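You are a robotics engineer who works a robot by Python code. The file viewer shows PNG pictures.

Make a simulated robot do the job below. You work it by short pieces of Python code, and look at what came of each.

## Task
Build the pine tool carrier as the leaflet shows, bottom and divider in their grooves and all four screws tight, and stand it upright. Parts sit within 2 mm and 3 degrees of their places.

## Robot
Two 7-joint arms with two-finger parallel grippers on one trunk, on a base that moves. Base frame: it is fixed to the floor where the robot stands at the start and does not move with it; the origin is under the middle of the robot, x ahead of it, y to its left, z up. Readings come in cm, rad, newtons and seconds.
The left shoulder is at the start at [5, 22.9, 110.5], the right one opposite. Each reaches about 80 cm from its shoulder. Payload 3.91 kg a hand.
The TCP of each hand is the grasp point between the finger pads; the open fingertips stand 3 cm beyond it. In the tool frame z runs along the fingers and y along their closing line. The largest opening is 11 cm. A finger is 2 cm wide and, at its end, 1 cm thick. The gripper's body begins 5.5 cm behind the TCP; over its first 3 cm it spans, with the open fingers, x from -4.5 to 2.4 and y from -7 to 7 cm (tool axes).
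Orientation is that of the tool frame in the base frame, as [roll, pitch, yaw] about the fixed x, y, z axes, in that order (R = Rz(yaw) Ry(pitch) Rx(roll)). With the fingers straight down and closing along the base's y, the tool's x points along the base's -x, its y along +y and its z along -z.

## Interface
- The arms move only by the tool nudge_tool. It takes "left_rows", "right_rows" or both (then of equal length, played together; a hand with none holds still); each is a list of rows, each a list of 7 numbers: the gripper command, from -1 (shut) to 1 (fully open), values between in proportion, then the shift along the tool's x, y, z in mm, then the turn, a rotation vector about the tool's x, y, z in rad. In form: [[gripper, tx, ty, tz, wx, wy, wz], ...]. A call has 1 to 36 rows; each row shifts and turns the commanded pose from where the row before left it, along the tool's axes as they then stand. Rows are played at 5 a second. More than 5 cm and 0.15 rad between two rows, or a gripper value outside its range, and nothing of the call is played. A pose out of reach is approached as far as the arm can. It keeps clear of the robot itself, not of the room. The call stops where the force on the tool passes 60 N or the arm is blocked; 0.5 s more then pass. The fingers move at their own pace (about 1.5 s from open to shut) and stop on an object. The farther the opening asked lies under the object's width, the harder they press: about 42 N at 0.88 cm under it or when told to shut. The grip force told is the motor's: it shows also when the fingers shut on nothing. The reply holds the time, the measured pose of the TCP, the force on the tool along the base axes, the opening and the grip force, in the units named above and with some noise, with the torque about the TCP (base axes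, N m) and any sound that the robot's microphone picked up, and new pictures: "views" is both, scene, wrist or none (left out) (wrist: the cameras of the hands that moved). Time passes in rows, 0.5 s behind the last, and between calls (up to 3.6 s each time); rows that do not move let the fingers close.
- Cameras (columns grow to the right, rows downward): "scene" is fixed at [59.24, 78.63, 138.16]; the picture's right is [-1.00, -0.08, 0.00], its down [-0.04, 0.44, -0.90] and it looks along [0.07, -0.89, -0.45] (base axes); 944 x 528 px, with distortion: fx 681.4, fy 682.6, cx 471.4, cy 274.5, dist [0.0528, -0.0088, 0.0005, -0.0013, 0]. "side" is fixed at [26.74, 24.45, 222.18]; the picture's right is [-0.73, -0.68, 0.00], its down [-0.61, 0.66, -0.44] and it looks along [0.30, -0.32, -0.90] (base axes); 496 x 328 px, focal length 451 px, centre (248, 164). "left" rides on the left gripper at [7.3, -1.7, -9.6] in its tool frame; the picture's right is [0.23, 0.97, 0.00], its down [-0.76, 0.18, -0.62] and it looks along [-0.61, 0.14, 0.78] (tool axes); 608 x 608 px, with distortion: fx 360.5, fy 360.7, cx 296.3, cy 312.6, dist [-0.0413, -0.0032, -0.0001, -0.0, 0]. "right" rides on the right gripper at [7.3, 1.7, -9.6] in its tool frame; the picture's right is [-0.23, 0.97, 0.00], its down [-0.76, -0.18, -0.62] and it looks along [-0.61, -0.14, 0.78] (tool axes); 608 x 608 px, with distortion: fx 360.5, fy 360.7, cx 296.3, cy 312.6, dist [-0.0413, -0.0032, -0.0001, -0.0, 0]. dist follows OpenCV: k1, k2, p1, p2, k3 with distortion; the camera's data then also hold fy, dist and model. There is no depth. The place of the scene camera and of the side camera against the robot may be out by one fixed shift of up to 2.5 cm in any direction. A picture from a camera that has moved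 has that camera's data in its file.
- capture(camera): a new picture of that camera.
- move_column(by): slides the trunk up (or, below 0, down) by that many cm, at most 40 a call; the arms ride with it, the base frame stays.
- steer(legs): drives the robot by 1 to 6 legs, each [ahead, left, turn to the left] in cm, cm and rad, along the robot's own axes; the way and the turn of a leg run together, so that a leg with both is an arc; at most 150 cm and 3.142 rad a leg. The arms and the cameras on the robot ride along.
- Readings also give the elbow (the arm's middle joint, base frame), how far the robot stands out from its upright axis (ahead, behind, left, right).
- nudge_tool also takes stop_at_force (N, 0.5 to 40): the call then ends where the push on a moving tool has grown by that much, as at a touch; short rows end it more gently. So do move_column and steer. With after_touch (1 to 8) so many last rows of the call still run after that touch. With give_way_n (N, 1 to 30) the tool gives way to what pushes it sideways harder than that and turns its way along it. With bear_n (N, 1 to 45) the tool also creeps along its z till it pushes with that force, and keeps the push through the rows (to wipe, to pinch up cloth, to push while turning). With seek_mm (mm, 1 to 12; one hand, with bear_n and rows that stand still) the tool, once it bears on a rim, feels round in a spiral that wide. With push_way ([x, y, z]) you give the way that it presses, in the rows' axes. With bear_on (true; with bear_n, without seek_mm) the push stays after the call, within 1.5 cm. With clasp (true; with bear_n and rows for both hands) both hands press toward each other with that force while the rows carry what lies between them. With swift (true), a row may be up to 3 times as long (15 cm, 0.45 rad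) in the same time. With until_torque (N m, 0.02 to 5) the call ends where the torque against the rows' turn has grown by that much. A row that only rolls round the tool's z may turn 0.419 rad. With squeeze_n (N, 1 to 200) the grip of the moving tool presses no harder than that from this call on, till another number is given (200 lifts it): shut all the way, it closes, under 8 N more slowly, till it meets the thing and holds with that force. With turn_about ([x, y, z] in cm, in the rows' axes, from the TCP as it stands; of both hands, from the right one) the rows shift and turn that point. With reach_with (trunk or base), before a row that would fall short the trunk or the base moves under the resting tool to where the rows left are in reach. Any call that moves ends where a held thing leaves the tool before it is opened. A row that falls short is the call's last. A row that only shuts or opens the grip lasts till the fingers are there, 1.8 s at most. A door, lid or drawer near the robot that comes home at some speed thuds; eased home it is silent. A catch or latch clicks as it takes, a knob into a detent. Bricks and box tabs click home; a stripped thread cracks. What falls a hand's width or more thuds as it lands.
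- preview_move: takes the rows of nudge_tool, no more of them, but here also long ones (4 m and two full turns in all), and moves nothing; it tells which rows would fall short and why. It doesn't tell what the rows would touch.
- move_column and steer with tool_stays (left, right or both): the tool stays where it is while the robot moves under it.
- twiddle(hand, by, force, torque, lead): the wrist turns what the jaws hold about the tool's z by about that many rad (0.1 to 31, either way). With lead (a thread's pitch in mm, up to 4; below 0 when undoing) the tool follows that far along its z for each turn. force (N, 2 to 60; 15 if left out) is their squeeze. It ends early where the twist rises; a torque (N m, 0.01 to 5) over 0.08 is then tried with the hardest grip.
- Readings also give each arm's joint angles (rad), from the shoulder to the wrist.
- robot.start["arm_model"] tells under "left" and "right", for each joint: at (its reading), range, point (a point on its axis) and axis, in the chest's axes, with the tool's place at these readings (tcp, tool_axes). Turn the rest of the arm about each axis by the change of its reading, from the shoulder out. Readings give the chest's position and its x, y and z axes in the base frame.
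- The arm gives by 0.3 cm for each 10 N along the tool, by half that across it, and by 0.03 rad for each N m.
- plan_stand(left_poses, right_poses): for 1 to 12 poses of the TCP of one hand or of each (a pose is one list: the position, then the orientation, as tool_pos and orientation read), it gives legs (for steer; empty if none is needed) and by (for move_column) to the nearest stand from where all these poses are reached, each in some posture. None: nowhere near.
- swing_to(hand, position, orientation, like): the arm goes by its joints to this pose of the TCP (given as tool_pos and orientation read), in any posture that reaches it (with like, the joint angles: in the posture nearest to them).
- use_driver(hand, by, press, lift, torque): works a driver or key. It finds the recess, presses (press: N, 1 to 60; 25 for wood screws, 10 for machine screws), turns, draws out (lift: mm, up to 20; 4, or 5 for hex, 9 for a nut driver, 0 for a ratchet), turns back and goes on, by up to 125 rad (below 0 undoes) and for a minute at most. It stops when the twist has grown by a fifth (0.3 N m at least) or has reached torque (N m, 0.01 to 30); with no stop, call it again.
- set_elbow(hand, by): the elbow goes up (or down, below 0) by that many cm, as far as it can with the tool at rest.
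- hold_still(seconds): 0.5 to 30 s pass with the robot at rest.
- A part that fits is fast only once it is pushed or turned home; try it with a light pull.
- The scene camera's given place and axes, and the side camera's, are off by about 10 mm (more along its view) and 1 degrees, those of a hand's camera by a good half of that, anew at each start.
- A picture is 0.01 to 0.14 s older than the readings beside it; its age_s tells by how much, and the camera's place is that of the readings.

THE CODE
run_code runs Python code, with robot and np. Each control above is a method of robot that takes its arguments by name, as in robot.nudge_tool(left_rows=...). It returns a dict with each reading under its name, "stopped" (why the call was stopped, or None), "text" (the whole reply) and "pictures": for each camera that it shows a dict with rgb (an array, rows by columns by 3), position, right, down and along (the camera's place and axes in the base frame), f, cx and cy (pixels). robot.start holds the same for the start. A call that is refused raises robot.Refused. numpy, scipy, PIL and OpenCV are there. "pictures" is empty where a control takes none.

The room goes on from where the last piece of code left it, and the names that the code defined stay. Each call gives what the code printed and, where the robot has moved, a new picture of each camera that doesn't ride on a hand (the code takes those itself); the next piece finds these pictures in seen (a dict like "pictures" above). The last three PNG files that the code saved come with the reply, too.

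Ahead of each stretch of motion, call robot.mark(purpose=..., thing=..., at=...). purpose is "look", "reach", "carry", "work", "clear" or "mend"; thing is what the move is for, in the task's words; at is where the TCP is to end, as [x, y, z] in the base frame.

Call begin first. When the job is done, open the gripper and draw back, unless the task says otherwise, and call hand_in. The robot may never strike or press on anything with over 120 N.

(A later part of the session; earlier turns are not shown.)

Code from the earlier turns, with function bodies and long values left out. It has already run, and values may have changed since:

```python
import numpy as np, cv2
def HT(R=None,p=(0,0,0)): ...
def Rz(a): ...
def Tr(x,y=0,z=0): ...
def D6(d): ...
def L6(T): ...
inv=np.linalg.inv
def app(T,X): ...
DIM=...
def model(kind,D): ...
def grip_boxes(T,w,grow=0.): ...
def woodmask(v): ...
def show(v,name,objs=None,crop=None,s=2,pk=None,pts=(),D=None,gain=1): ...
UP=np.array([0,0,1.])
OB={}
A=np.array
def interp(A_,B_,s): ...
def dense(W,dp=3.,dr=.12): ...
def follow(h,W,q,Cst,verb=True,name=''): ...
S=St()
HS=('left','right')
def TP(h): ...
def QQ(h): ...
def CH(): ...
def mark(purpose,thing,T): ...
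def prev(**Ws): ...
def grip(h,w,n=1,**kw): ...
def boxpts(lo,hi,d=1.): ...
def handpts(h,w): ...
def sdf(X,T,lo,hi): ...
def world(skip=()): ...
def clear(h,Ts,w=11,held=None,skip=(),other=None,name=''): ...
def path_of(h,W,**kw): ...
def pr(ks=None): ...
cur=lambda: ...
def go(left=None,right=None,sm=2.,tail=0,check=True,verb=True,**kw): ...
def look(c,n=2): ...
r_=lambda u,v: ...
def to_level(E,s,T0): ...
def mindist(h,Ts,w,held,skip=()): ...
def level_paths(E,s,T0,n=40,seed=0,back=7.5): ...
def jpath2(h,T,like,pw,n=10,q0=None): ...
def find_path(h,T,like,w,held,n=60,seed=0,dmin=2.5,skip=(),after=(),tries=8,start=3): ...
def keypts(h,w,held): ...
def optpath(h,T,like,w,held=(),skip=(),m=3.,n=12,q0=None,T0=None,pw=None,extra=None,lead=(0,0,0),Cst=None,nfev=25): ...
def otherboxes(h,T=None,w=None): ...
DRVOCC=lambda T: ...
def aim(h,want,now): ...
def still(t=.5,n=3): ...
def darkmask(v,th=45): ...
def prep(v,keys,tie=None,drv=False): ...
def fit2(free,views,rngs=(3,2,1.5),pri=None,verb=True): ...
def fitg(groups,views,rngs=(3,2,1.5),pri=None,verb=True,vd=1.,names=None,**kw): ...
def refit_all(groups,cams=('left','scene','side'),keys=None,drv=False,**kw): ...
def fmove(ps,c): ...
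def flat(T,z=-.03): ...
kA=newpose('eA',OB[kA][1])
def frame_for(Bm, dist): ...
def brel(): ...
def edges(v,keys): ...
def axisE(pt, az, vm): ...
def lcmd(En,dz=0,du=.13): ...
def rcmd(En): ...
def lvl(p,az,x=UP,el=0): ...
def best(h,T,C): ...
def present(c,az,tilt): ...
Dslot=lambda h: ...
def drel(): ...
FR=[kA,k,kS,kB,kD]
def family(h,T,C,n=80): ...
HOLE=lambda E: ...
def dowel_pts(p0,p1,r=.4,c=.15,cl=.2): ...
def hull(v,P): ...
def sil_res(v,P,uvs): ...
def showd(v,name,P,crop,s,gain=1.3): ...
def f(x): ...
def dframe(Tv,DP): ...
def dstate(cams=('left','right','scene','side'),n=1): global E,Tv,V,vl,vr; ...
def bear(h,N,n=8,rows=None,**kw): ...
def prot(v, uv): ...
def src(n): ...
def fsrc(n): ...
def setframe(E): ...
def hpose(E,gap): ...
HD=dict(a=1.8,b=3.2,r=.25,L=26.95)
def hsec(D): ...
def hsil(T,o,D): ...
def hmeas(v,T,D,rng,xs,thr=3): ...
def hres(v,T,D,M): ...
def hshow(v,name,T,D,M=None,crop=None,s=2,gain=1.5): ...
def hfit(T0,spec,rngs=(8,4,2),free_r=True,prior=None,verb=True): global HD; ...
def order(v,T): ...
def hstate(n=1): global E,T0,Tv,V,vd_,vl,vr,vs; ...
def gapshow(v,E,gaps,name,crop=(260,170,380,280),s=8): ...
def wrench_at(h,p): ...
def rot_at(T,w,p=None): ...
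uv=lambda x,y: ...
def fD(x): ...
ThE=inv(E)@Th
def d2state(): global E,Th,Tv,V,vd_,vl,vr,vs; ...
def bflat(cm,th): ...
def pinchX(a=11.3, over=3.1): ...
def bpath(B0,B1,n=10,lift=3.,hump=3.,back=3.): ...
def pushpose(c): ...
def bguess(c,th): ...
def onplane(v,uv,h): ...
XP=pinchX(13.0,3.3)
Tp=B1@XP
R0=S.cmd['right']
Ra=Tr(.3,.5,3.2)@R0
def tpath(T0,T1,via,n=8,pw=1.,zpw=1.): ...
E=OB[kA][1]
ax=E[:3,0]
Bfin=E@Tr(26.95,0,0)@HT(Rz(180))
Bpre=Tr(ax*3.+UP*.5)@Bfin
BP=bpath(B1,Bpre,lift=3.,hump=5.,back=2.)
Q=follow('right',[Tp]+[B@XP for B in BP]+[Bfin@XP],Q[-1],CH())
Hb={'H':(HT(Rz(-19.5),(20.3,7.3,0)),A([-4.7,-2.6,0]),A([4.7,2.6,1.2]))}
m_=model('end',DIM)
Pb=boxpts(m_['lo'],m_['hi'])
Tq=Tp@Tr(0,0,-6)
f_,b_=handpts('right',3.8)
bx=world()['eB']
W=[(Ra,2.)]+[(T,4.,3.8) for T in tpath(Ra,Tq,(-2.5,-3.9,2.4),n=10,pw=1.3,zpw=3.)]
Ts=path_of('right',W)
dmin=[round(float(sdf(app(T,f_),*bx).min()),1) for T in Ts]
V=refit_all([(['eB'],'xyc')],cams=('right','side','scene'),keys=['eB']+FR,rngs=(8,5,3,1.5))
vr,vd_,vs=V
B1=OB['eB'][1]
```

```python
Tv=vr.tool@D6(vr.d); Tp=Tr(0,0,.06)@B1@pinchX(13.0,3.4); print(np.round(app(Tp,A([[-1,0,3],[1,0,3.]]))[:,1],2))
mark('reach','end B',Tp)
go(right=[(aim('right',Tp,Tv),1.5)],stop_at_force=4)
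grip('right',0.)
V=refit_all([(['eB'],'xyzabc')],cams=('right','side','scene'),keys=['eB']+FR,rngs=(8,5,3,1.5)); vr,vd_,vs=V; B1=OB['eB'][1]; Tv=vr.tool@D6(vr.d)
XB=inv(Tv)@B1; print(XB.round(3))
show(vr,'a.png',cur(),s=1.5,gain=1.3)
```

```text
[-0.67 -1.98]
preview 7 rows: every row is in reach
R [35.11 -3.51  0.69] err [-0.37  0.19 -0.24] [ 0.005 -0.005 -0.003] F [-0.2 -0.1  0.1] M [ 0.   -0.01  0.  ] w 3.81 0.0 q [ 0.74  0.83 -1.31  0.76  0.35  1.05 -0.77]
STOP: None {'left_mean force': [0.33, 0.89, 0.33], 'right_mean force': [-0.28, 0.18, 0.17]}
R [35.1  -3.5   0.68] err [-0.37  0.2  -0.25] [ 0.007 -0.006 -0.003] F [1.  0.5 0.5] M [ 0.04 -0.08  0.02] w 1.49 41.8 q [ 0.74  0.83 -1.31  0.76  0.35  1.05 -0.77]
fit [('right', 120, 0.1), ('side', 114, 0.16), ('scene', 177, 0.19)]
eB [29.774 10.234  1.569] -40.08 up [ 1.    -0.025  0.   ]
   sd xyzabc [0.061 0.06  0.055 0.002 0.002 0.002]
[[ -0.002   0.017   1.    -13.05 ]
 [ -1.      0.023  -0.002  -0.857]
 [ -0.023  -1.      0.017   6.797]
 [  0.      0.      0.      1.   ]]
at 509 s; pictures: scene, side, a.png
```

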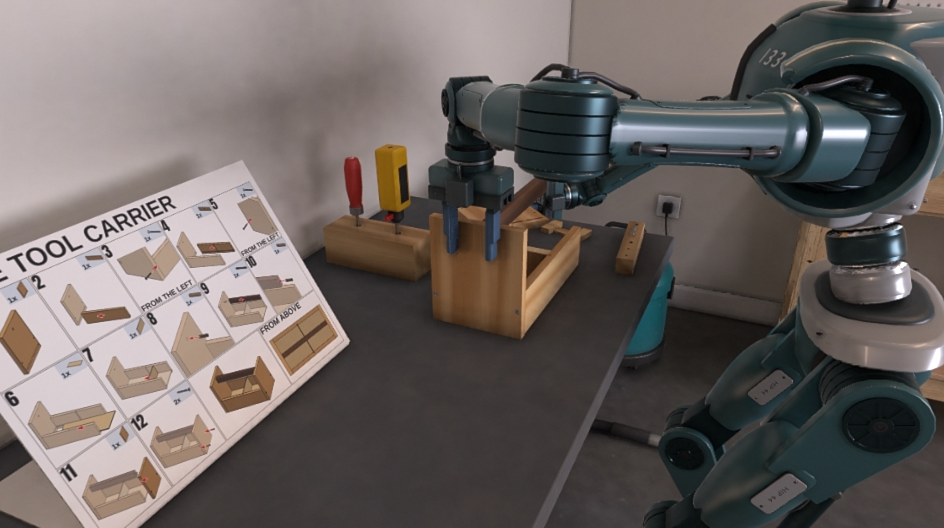

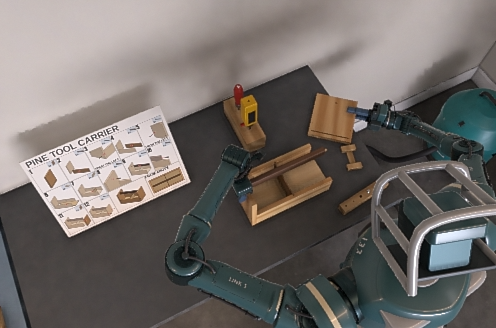

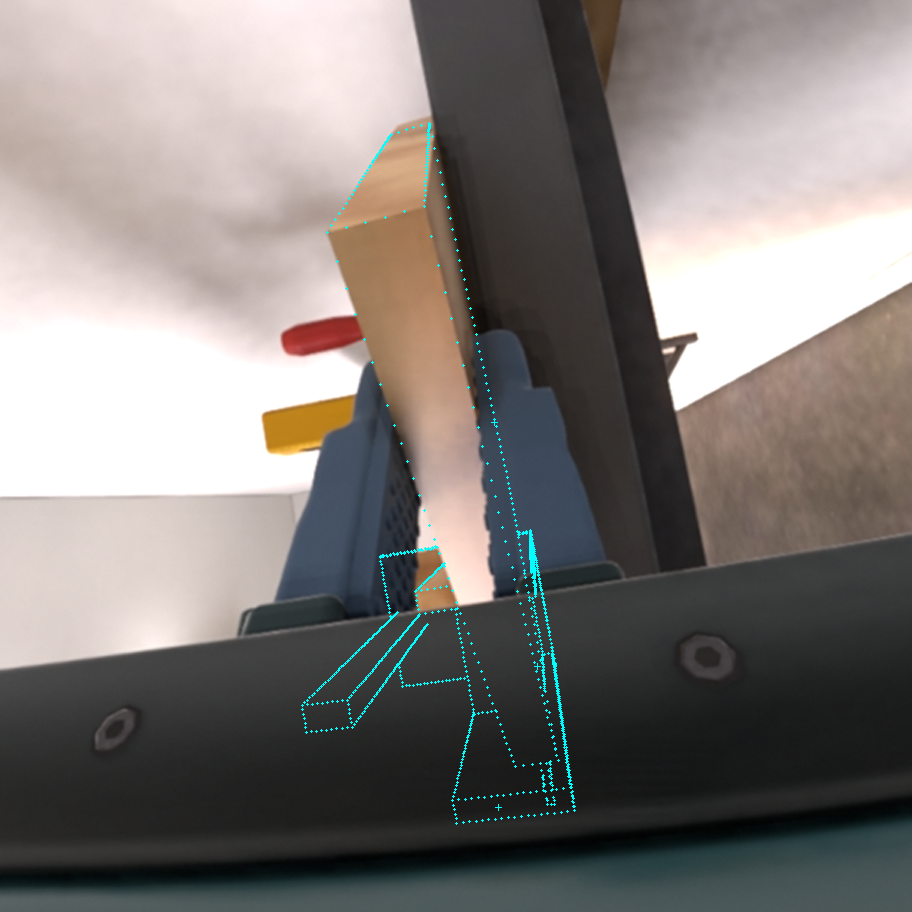

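```python
XP=pinchX(13.0,3.45); XB=inv(XP); B1=S.cmd['right']@XB
Bpre=Tr(ax*3.+UP*.7)@Bfin
BP=bpath(B1,Bpre,lift=3.,hump=5.,back=2.)
W=[(BP[0]@XP,1.5)]+[(B@XP,2.5) for B in BP[1:-1]]+[(BP[-1]@XP,2.)]
mark('carry','end B',BP[-1]@XP)
go(right=W)
still(.5,2); OB['eB']=('end',TP('right')@XB)
V=refit_all([(['eB'],'xyzabc'),(FR,'xyc')],cams=('left','right','scene','side'),rngs=(8,5,3,1.5)); vl,vr,vs,vd_=V; E=OB[kA][1]; Tv=vr.tool@D6(vr.d); print(vr.d)
Bfin=E@Tr(26.95,0,0)@HT(Rz(180)); print('B in place',np.round(L6(inv(Bfin)@OB['eB'][1]),3),'in grip',np.round(L6(inv(Tv@XB)@OB['eB'][1]),3))
show(vr,'a.png',cur(),s=1.5,gain=1.2); show(vs,'b.png',cur(),crop=(410,130,680,360),s=4); show(vd_,'c.png',cur(),crop=(230,110,400,240),s=6)
```

```text
preview 19 rows: every row is in reach
R [14.1  16.23 13.61] err [-0.37 -0.07 -0.06] [ 0.011  0.003 -0.002] F [ 0.1 -0.3 -2.5] M [-0.01  0.12 -0.01] w 1.5 41.9 q [-0.28  0.41 -0.69  2.35 -1.22 -0.93 -1.94]
{'left': array([0.1, 0.6, 0.8]), 'right': array([-0. , -0. , -1.7])}
fit [('left', 533, 0.33), ('right', 295, 0.15), ('scene', 163, 0.17), ('side', 112, 0.17)]
eB [20.839 16.935  0.75 ] 89.73 up [0.008 0.005 1.   ]
   sd xyzabc [0.067 0.05  0.026 0.003 0.001 0.001]
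eA10 [21.837 46.944 -0.03 ] -90.64 up [0. 0. 1.]
   sd xyc [0.015 0.026 0.001]
[ 0.041 -0.     0.09   0.001  0.001 -0.001]
B in place [-3.069  0.661  0.78   0.005 -0.008  0.007] in grip [-0.087  0.433  0.112  0.005  0.001  0.007]
at 515 s; pictures: scene, side, a.png, b.png, c.png
```

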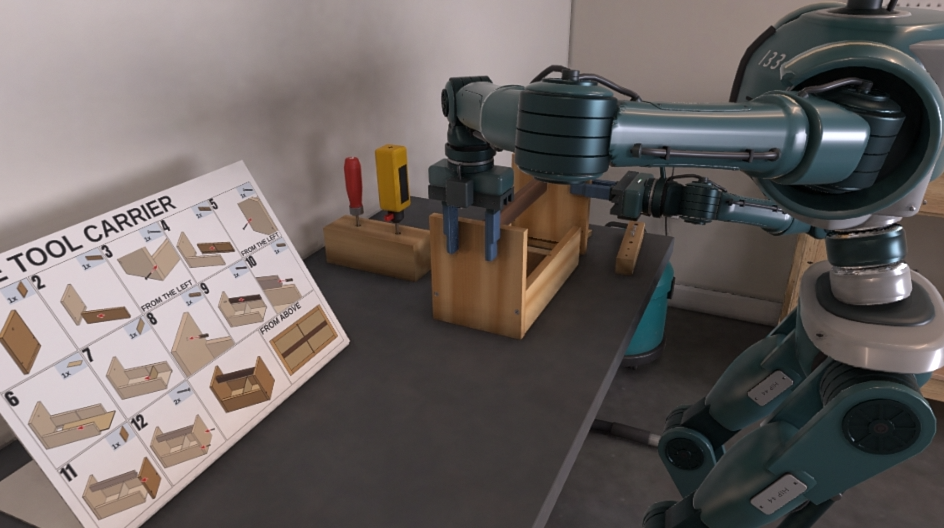

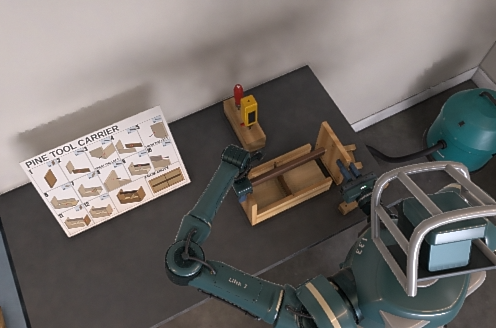

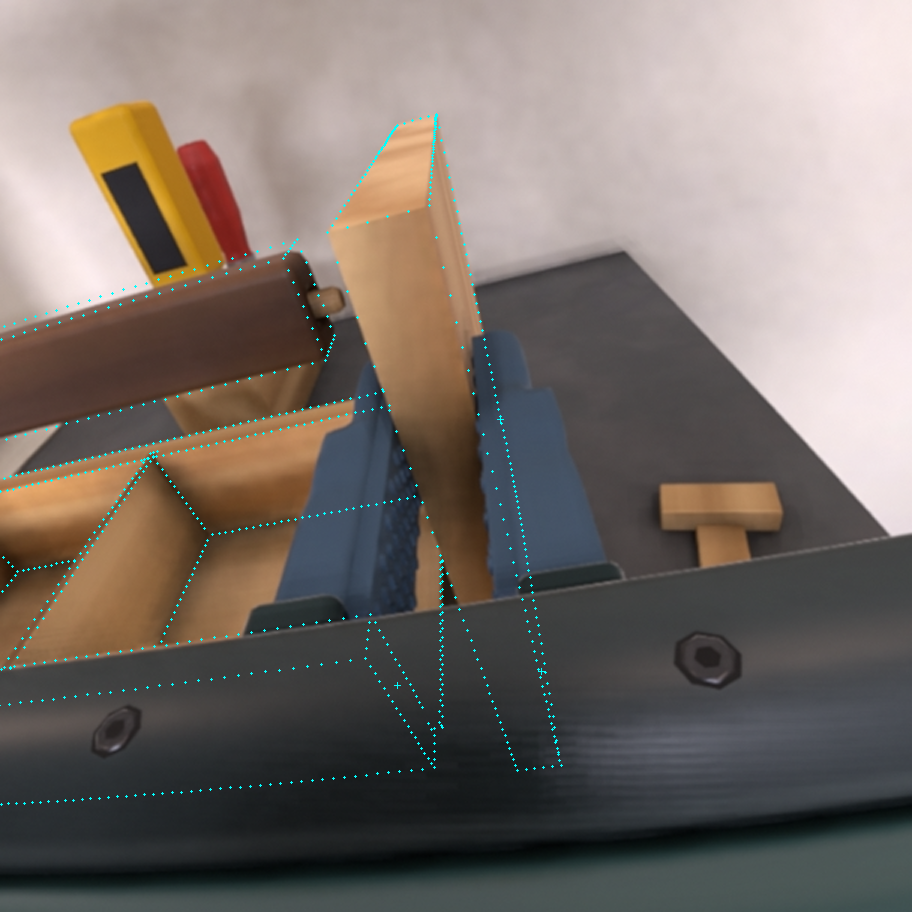

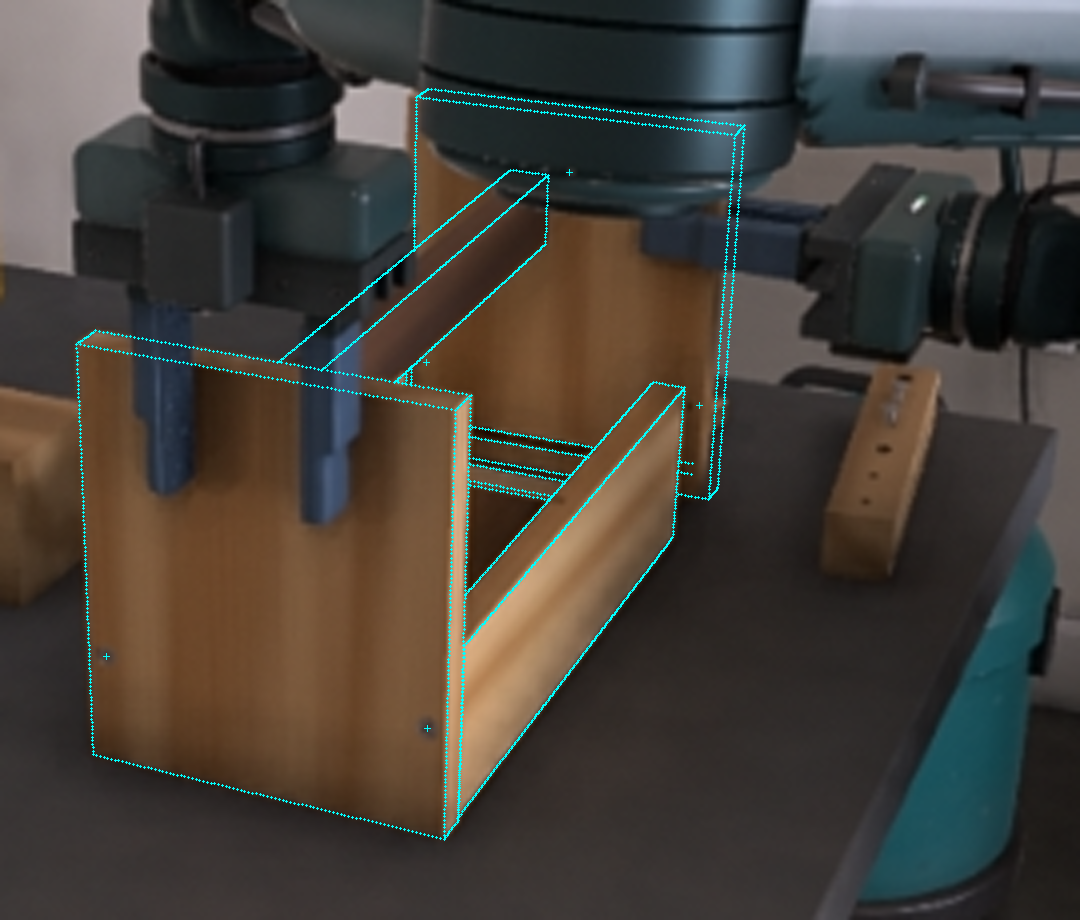

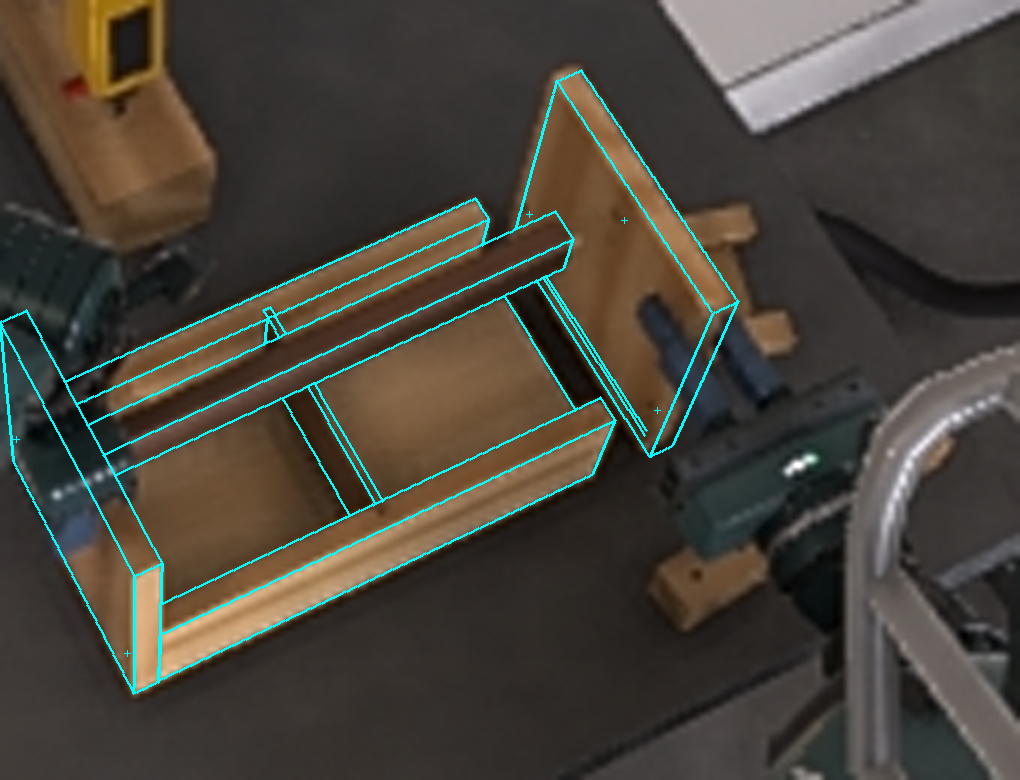

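```python
print(fsrc('meas'),fsrc('armbox'),fsrc('darkmask'))
OB['eB']=('end',Tv@XB)
show(vs,'a.png',cur(),crop=(500,140,610,270),s=8,gain=1.3); show(vs,'b.png',None,crop=(500,140,610,270),s=8,gain=1.5); show(vr,'c.png',cur(),crop=(170,50,360,300),s=4.5,gain=1.2)
```

```text
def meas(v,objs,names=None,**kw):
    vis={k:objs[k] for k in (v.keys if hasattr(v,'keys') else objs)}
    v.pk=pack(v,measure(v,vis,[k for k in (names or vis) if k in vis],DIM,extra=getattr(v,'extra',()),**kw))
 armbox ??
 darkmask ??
at 515 s; pictures: a.png, b.png, c.png
```

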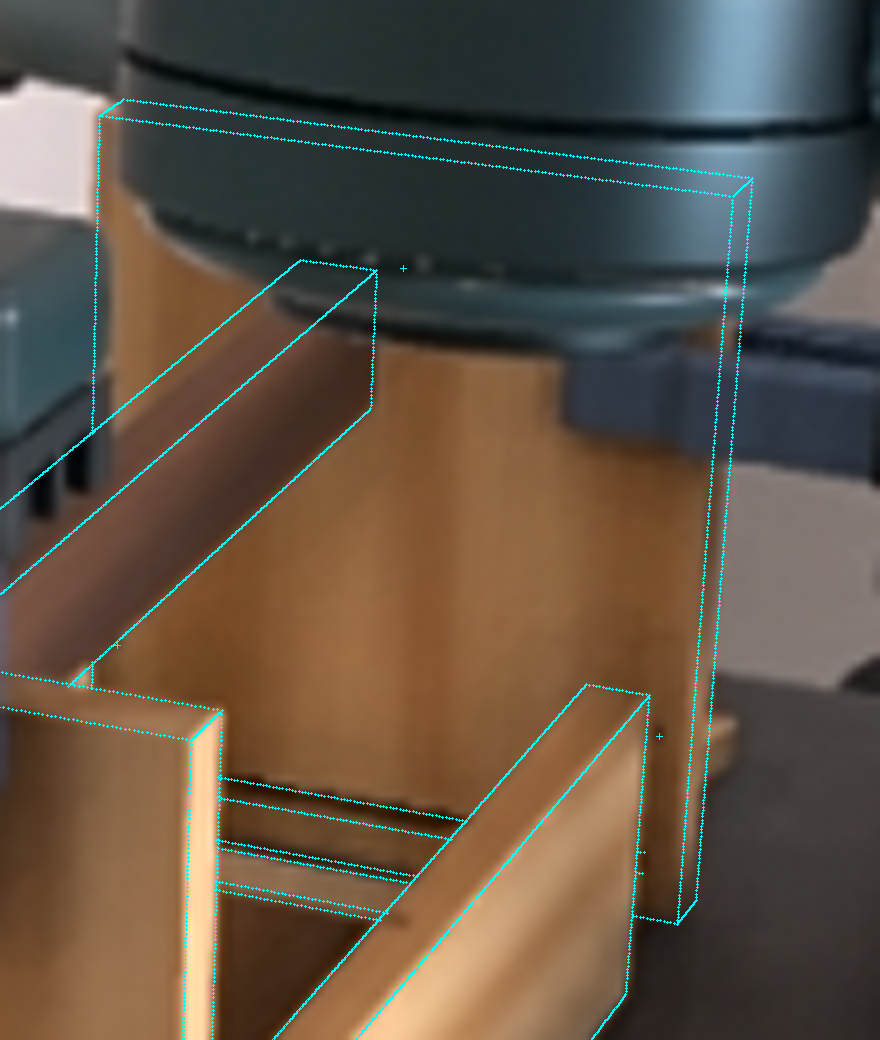

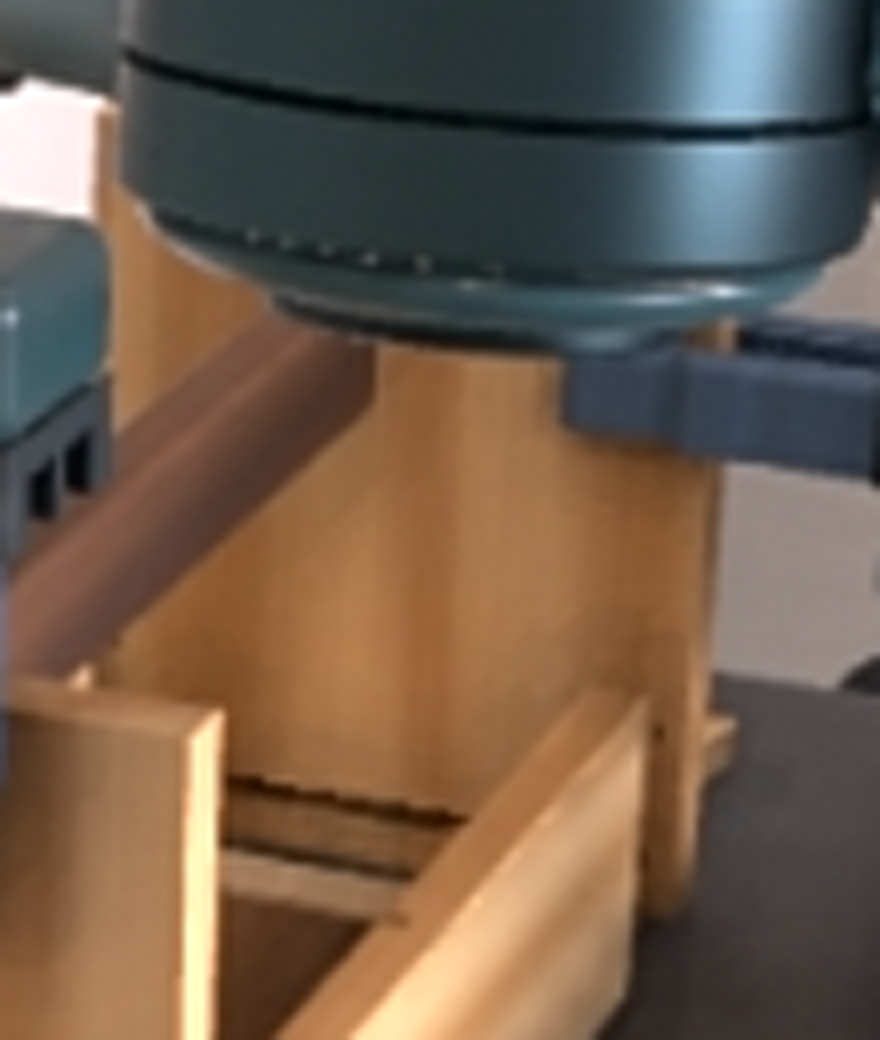

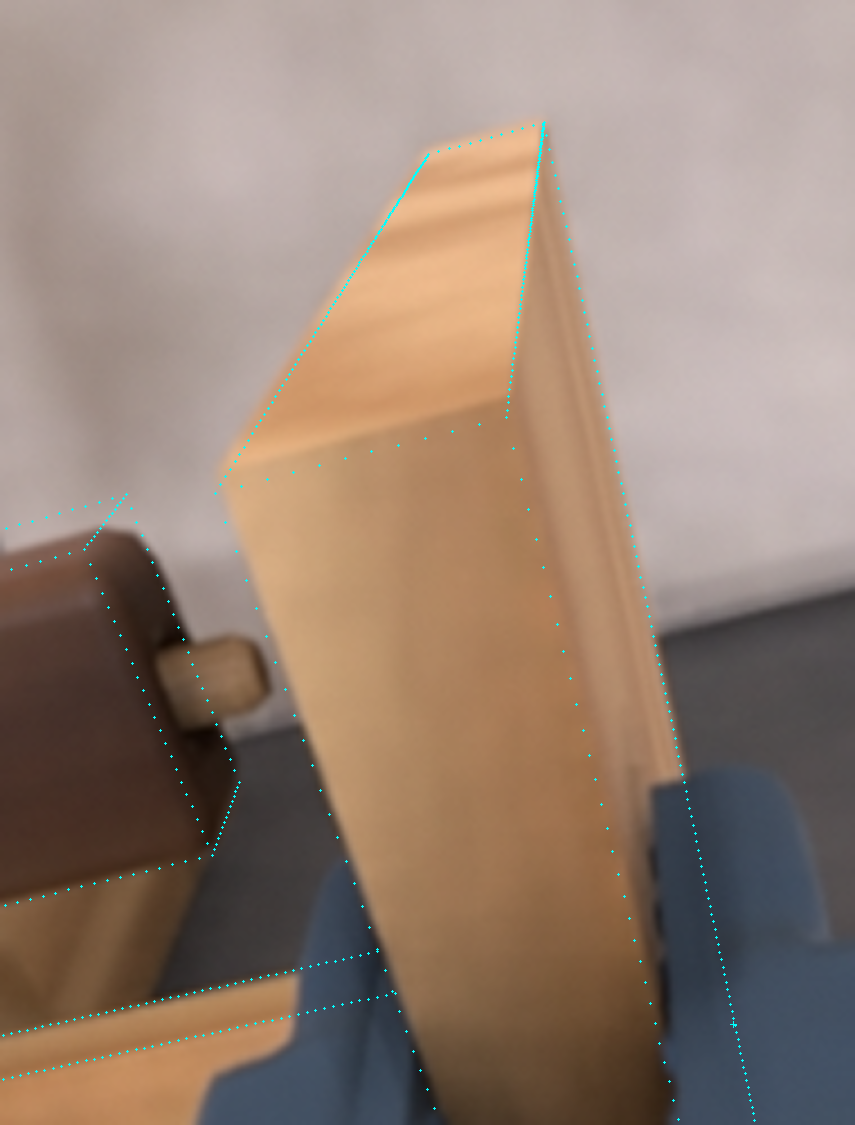

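```python
t_old=DIM['t']; 
def fitB(init,views,rngs=(2.5,2,1.5),dofs='xyzabc'):
    OB['eB']=('end',init)
    for v in views:
        v.keys=['eB','han']+FR
        if v.c in('scene','side'): v.mask=woodmask(v); v.extra=[b for h in HS for b in grip_boxes(TP(h),S.r[h+'_width'],.2)]
    fitg([(['eB'],dofs)],views,rngs=rngs,names=['eB']+FR,pri=(.3,.3,.3,.02,.02,.02))
    Bfin=OB[kA][1]@Tr(26.95,0,0)@HT(Rz(180)); D_=inv(Bfin)@OB['eB'][1]
    print('B in place',np.round(L6(D_),3),'hole',np.round(app(D_,[0,0,14.93])-[0,0,14.93],3),'groove ends',np.round(app(D_,A([[0,-6.6,1.38],[0,6.6,1.38]]))-A([[0,-6.6,1.38],[0,6.6,1.38]]),2).tolist())
for t in(1.47,1.5):
    DIM['t']=t; fitB(Tr(.1,0,.08)@Tv@XB,[vr,vs,vd_]); print('in grip',np.round(L6(inv(vr.tool@D6(vr.d)@XB)@OB['eB'][1]),3),vr.d)
show(vs,'a.png',cur(),crop=(500,140,610,270),s=8,gain=1.3,pk=vs.pk); show(vd_,'b.png',cur(),crop=(300,110,370,195),s=12,gain=1.3,pk=vd_.pk); show(vr,'c.png',cur(),crop=(170,50,360,300),s=4.5,gain=1.2,pk=vr.pk)
```

```text
fit [('right', 291, 0.15), ('scene', 164, 0.18), ('side', 112, 0.16)]
eB [21.205 16.971  0.711] 89.45 up [0.008 0.002 1.   ]
   sd xyzabc [0.064 0.04  0.024 0.002 0.001 0.001]
B in place [-3.029  0.296  0.741  0.002 -0.008  0.002] hole [-3.152  0.269  0.74 ] groove ends [[-3.03, 0.29, 0.73], [-3.05, 0.29, 0.75]]
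in grip [-0.043  0.068  0.071  0.003  0.001  0.002] [ 0.043  0.004  0.09   0.001  0.001 -0.001]
fit [('right', 286, 0.14), ('scene', 165, 0.2), ('side', 121, 0.15)]
eB [21.33  17.     0.691] 89.44 up [0.009 0.001 1.   ]
   sd xyzabc [0.054 0.039 0.023 0.002 0.001 0.001]
B in place [-2.999  0.171  0.721  0.001 -0.009  0.002] hole [-3.126  0.156  0.72 ] groove ends [[-3.0, 0.17, 0.71], [-3.02, 0.17, 0.73]]
in grip [-0.008 -0.068  0.049  0.002  0.001  0.002] [ 0.043  0.01   0.077  0.001  0.001 -0.001]
at 515 s; pictures: a.png, b.png, c.png
```

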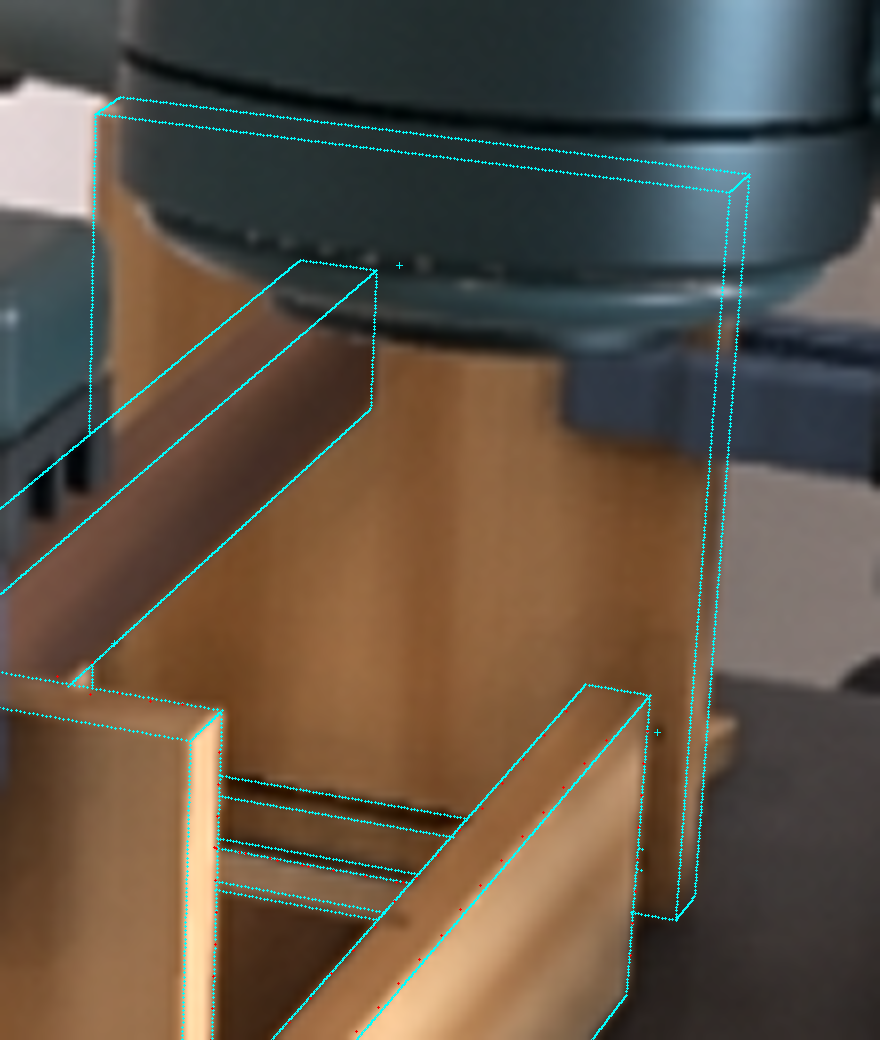

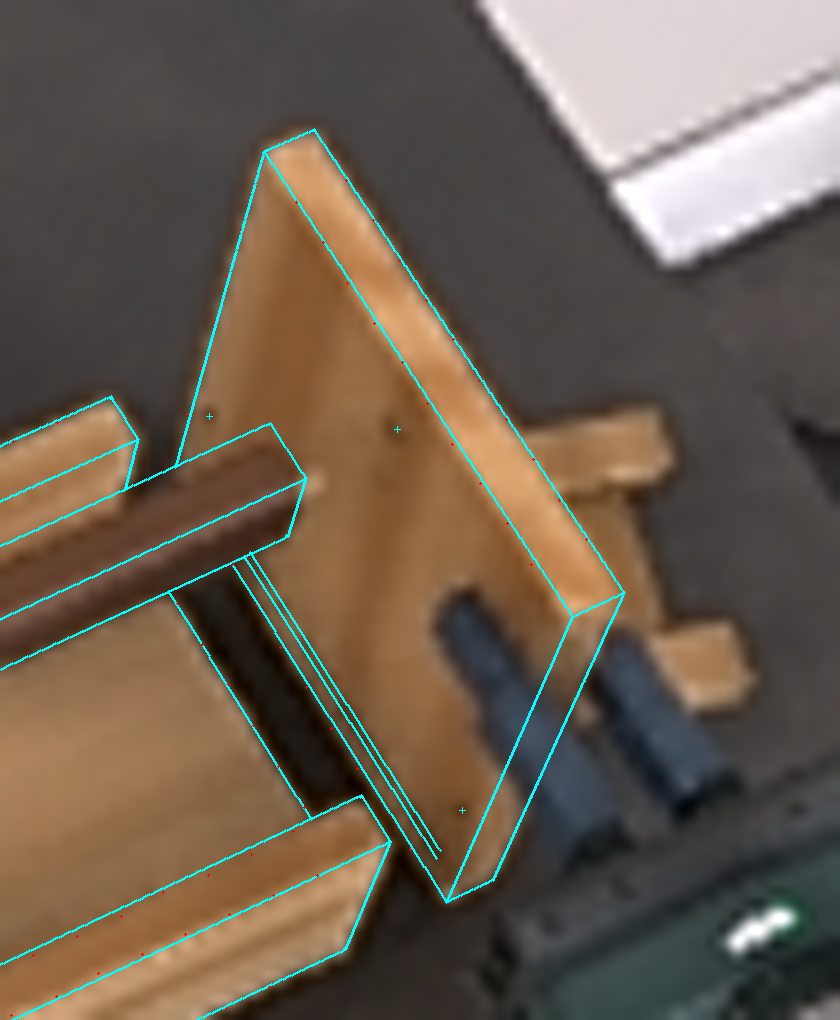

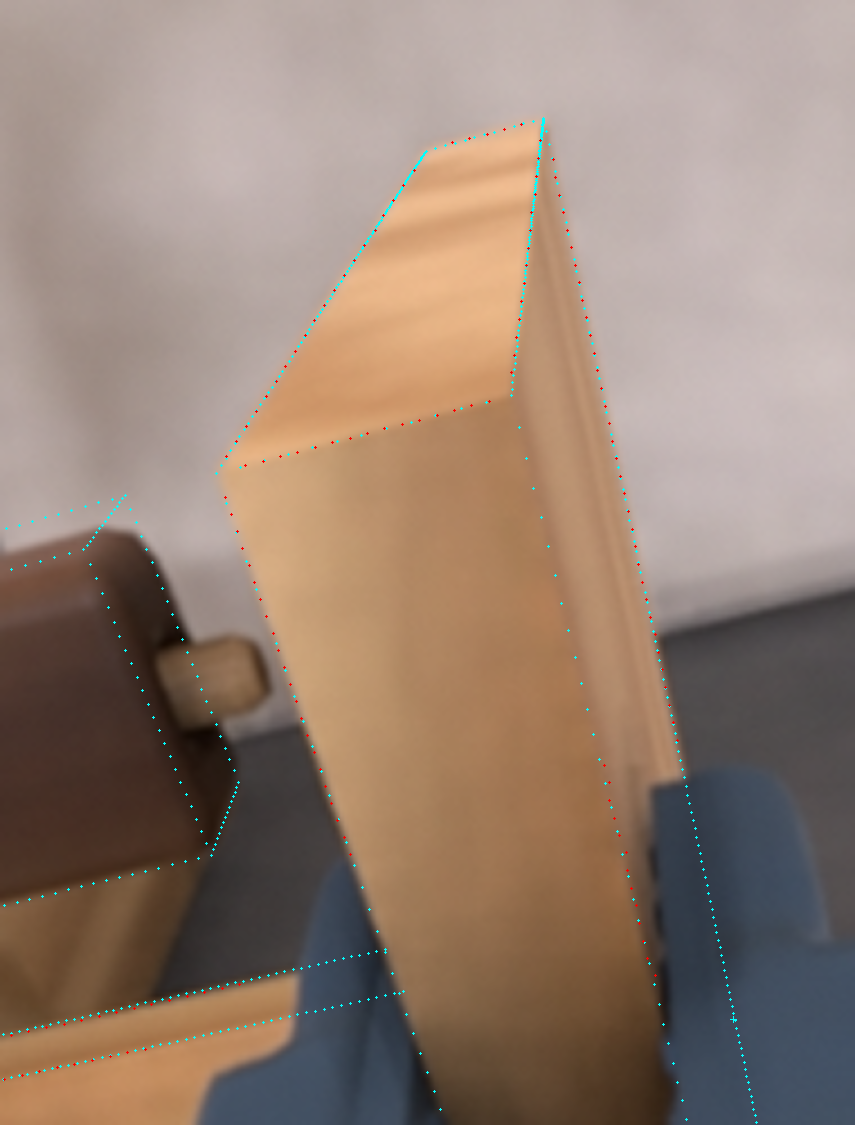

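```python
E=OB[kA][1]; T0=E@ThE; XB=inv(vr.tool@D6(vr.d))@OB['eB'][1]
spec=[(vl,[(-12.8,-8.5),(-12.8,-8.5)],1,1),(vr,[(5,12.3),(9.5,12.3)],.7,1),(vs,[(1,12),(0,6)],.35,.7),(vd_,[(-9,12),(-9,12)],.3,.6)]
Th,Ms_=hfit(T0,spec,rngs=(5,4,4),free_r=False)
print('in E',np.round(L6(inv(E)@Th),3),'ends',np.round(app(inv(E)@Th,[-13.47,0,0]),3),np.round(app(inv(E)@Th,[13.47,0,0]),3))
hshow(vr,'a.png',Th,HD,Ms_[1],crop=(0,140,260,330),s=4,gain=1.3); hshow(vs,'b.png',Th,HD,Ms_[2],crop=(480,150,580,240),s=9)
showd(vr,'c.png',dowel_pts(app(Th,[11.47,0,0]),app(Th,[14.47,0,0])),(180,170,250,230),12)
```

```text
r 0.536 sd [0.013 0.012 0.001 0.001 0.001] [('left', 120, 0.13), ('right', 105, 0.06), ('scene', 114, 0.14), ('side', 104, 0.22)]
in E [13.47  -0.028 14.948 -0.     0.004 -0.003] ends [ 0.     0.01  15.006] [26.94  -0.066 14.89 ]
at 515 s; pictures: a.png, b.png, c.png
```

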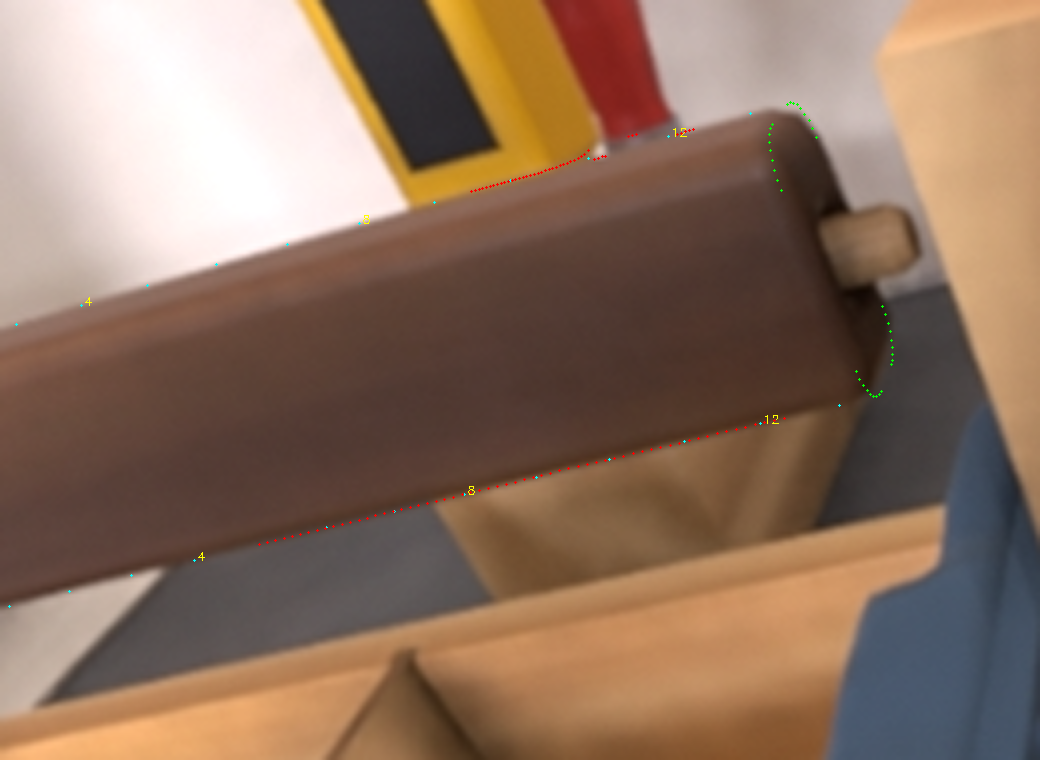

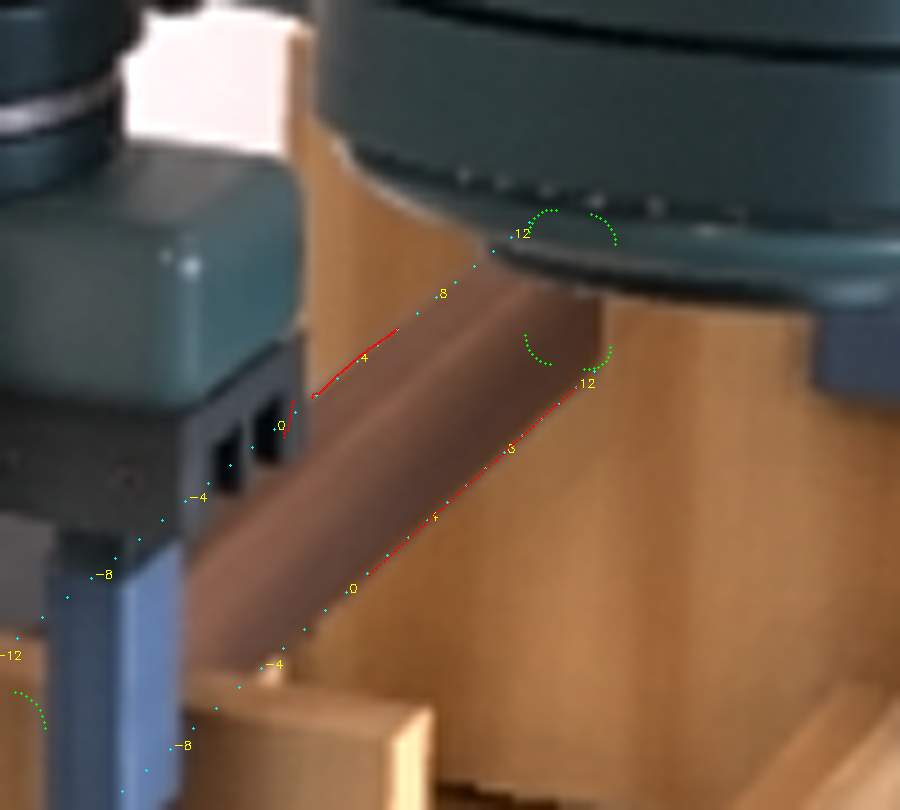

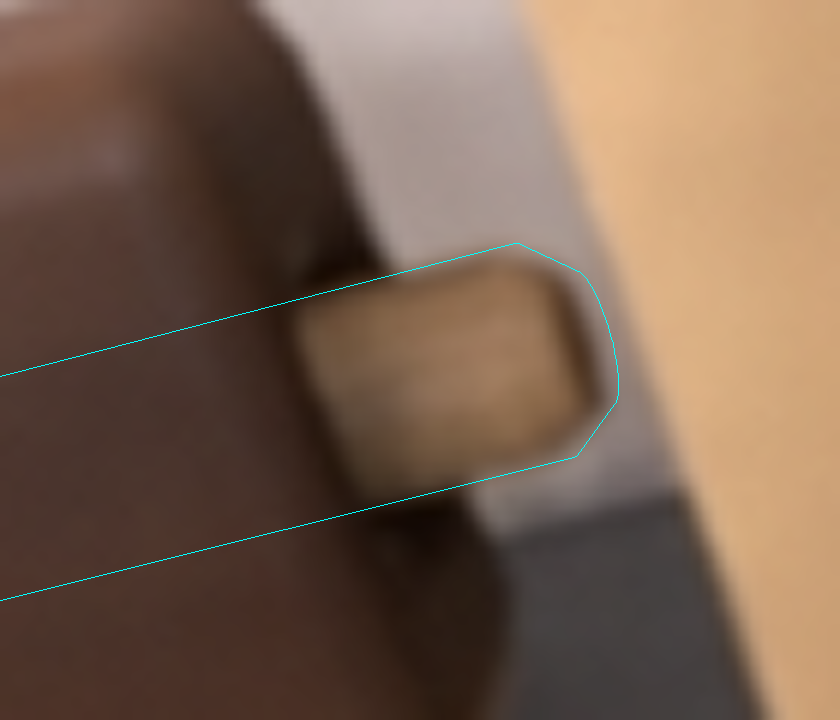

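```python
ThE=inv(E)@Th; ax=E[:3,0]; Bfin=E@Tr(26.95,0,0)@HT(Rz(180)); Bn=OB['eB'][1]
Bw=Bfin@Tr(-1.3,.10,-.08)
R1=aim('right',Bw,Bn)
mark('carry','end B',R1)
go(right=[(R1,.5)],stop_at_force=5,sm=1.)
def bstate():
    global V,vl,vr,vs,vd_,E,Tv,XB
    still(.5,1); OB['eB']=('end',TP('right')@XB); OB['han']=('handle',OB[kA][1]@ThE)
    V=[look(c,3) for c in('left','right','scene','side')]; vl,vr,vs,vd_=V
    for v in V: prep(v,['eB','han']+FR)
    fitg([(FR+['han'],'xyc')],V,rngs=(5,3,1.5),names=FR,verb=False); E=OB[kA][1]; pr([kA]); Tv=vr.tool@D6(vr.d)
    fitB(Tv@XB,[vr,vs,vd_]); Tv=vr.tool@D6(vr.d); print('in grip',np.round(L6(inv(Tv@XB)@OB['eB'][1]),3))
    show(vs,'a.png',cur(),crop=(490,140,600,280),s=7,gain=1.4); show(vd_,'b.png',cur(),crop=(295,110,365,200),s=11,gain=1.3); show(vr,'c.png',cur(),crop=(130,50,400,420),s=3,gain=1.2)
bstate()
```

```text
preview 5 rows: every row is in reach
STOP stopped in row 5 (right hand): the force on the tool changed by as much as was asked; the commanded pose now l
R [14.37 18.23 12.88] err [-0.18  0.03  0.05] [ 0.005 -0.003 -0.009] F [ 0.2 -0.8  0.2] M [-0.1   0.15 -0.01] w 1.5 41.9 q [-0.2   0.4  -0.8   2.28 -1.26 -1.02 -1.91]
{'left': array([-0.3,  1.4, -0.2]), 'right': array([ 0.8, -1.1,  0.4])}
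eA10 [21.837 46.97  -0.03 ] -90.69 up [0. 0. 1.]
fit [('right', 298, 0.13), ('scene', 159, 0.25), ('side', 120, 0.15)]
eB [21.583 18.678 -0.023] 89.05 up [-0.005 -0.002  1.   ]
   sd xyzabc [0.066 0.037 0.023 0.002 0.001 0.001]
B in place [-1.342 -0.085  0.007 -0.002  0.006 -0.005] hole [-1.259 -0.056  0.007] groove ends [[-1.37, -0.08, 0.02], [-1.3, -0.08, -0.01]]
in grip [-0.03   0.041  0.     0.001  0.002  0.   ]
at 518 s; pictures: scene, side, a.png, b.png, c.png
```

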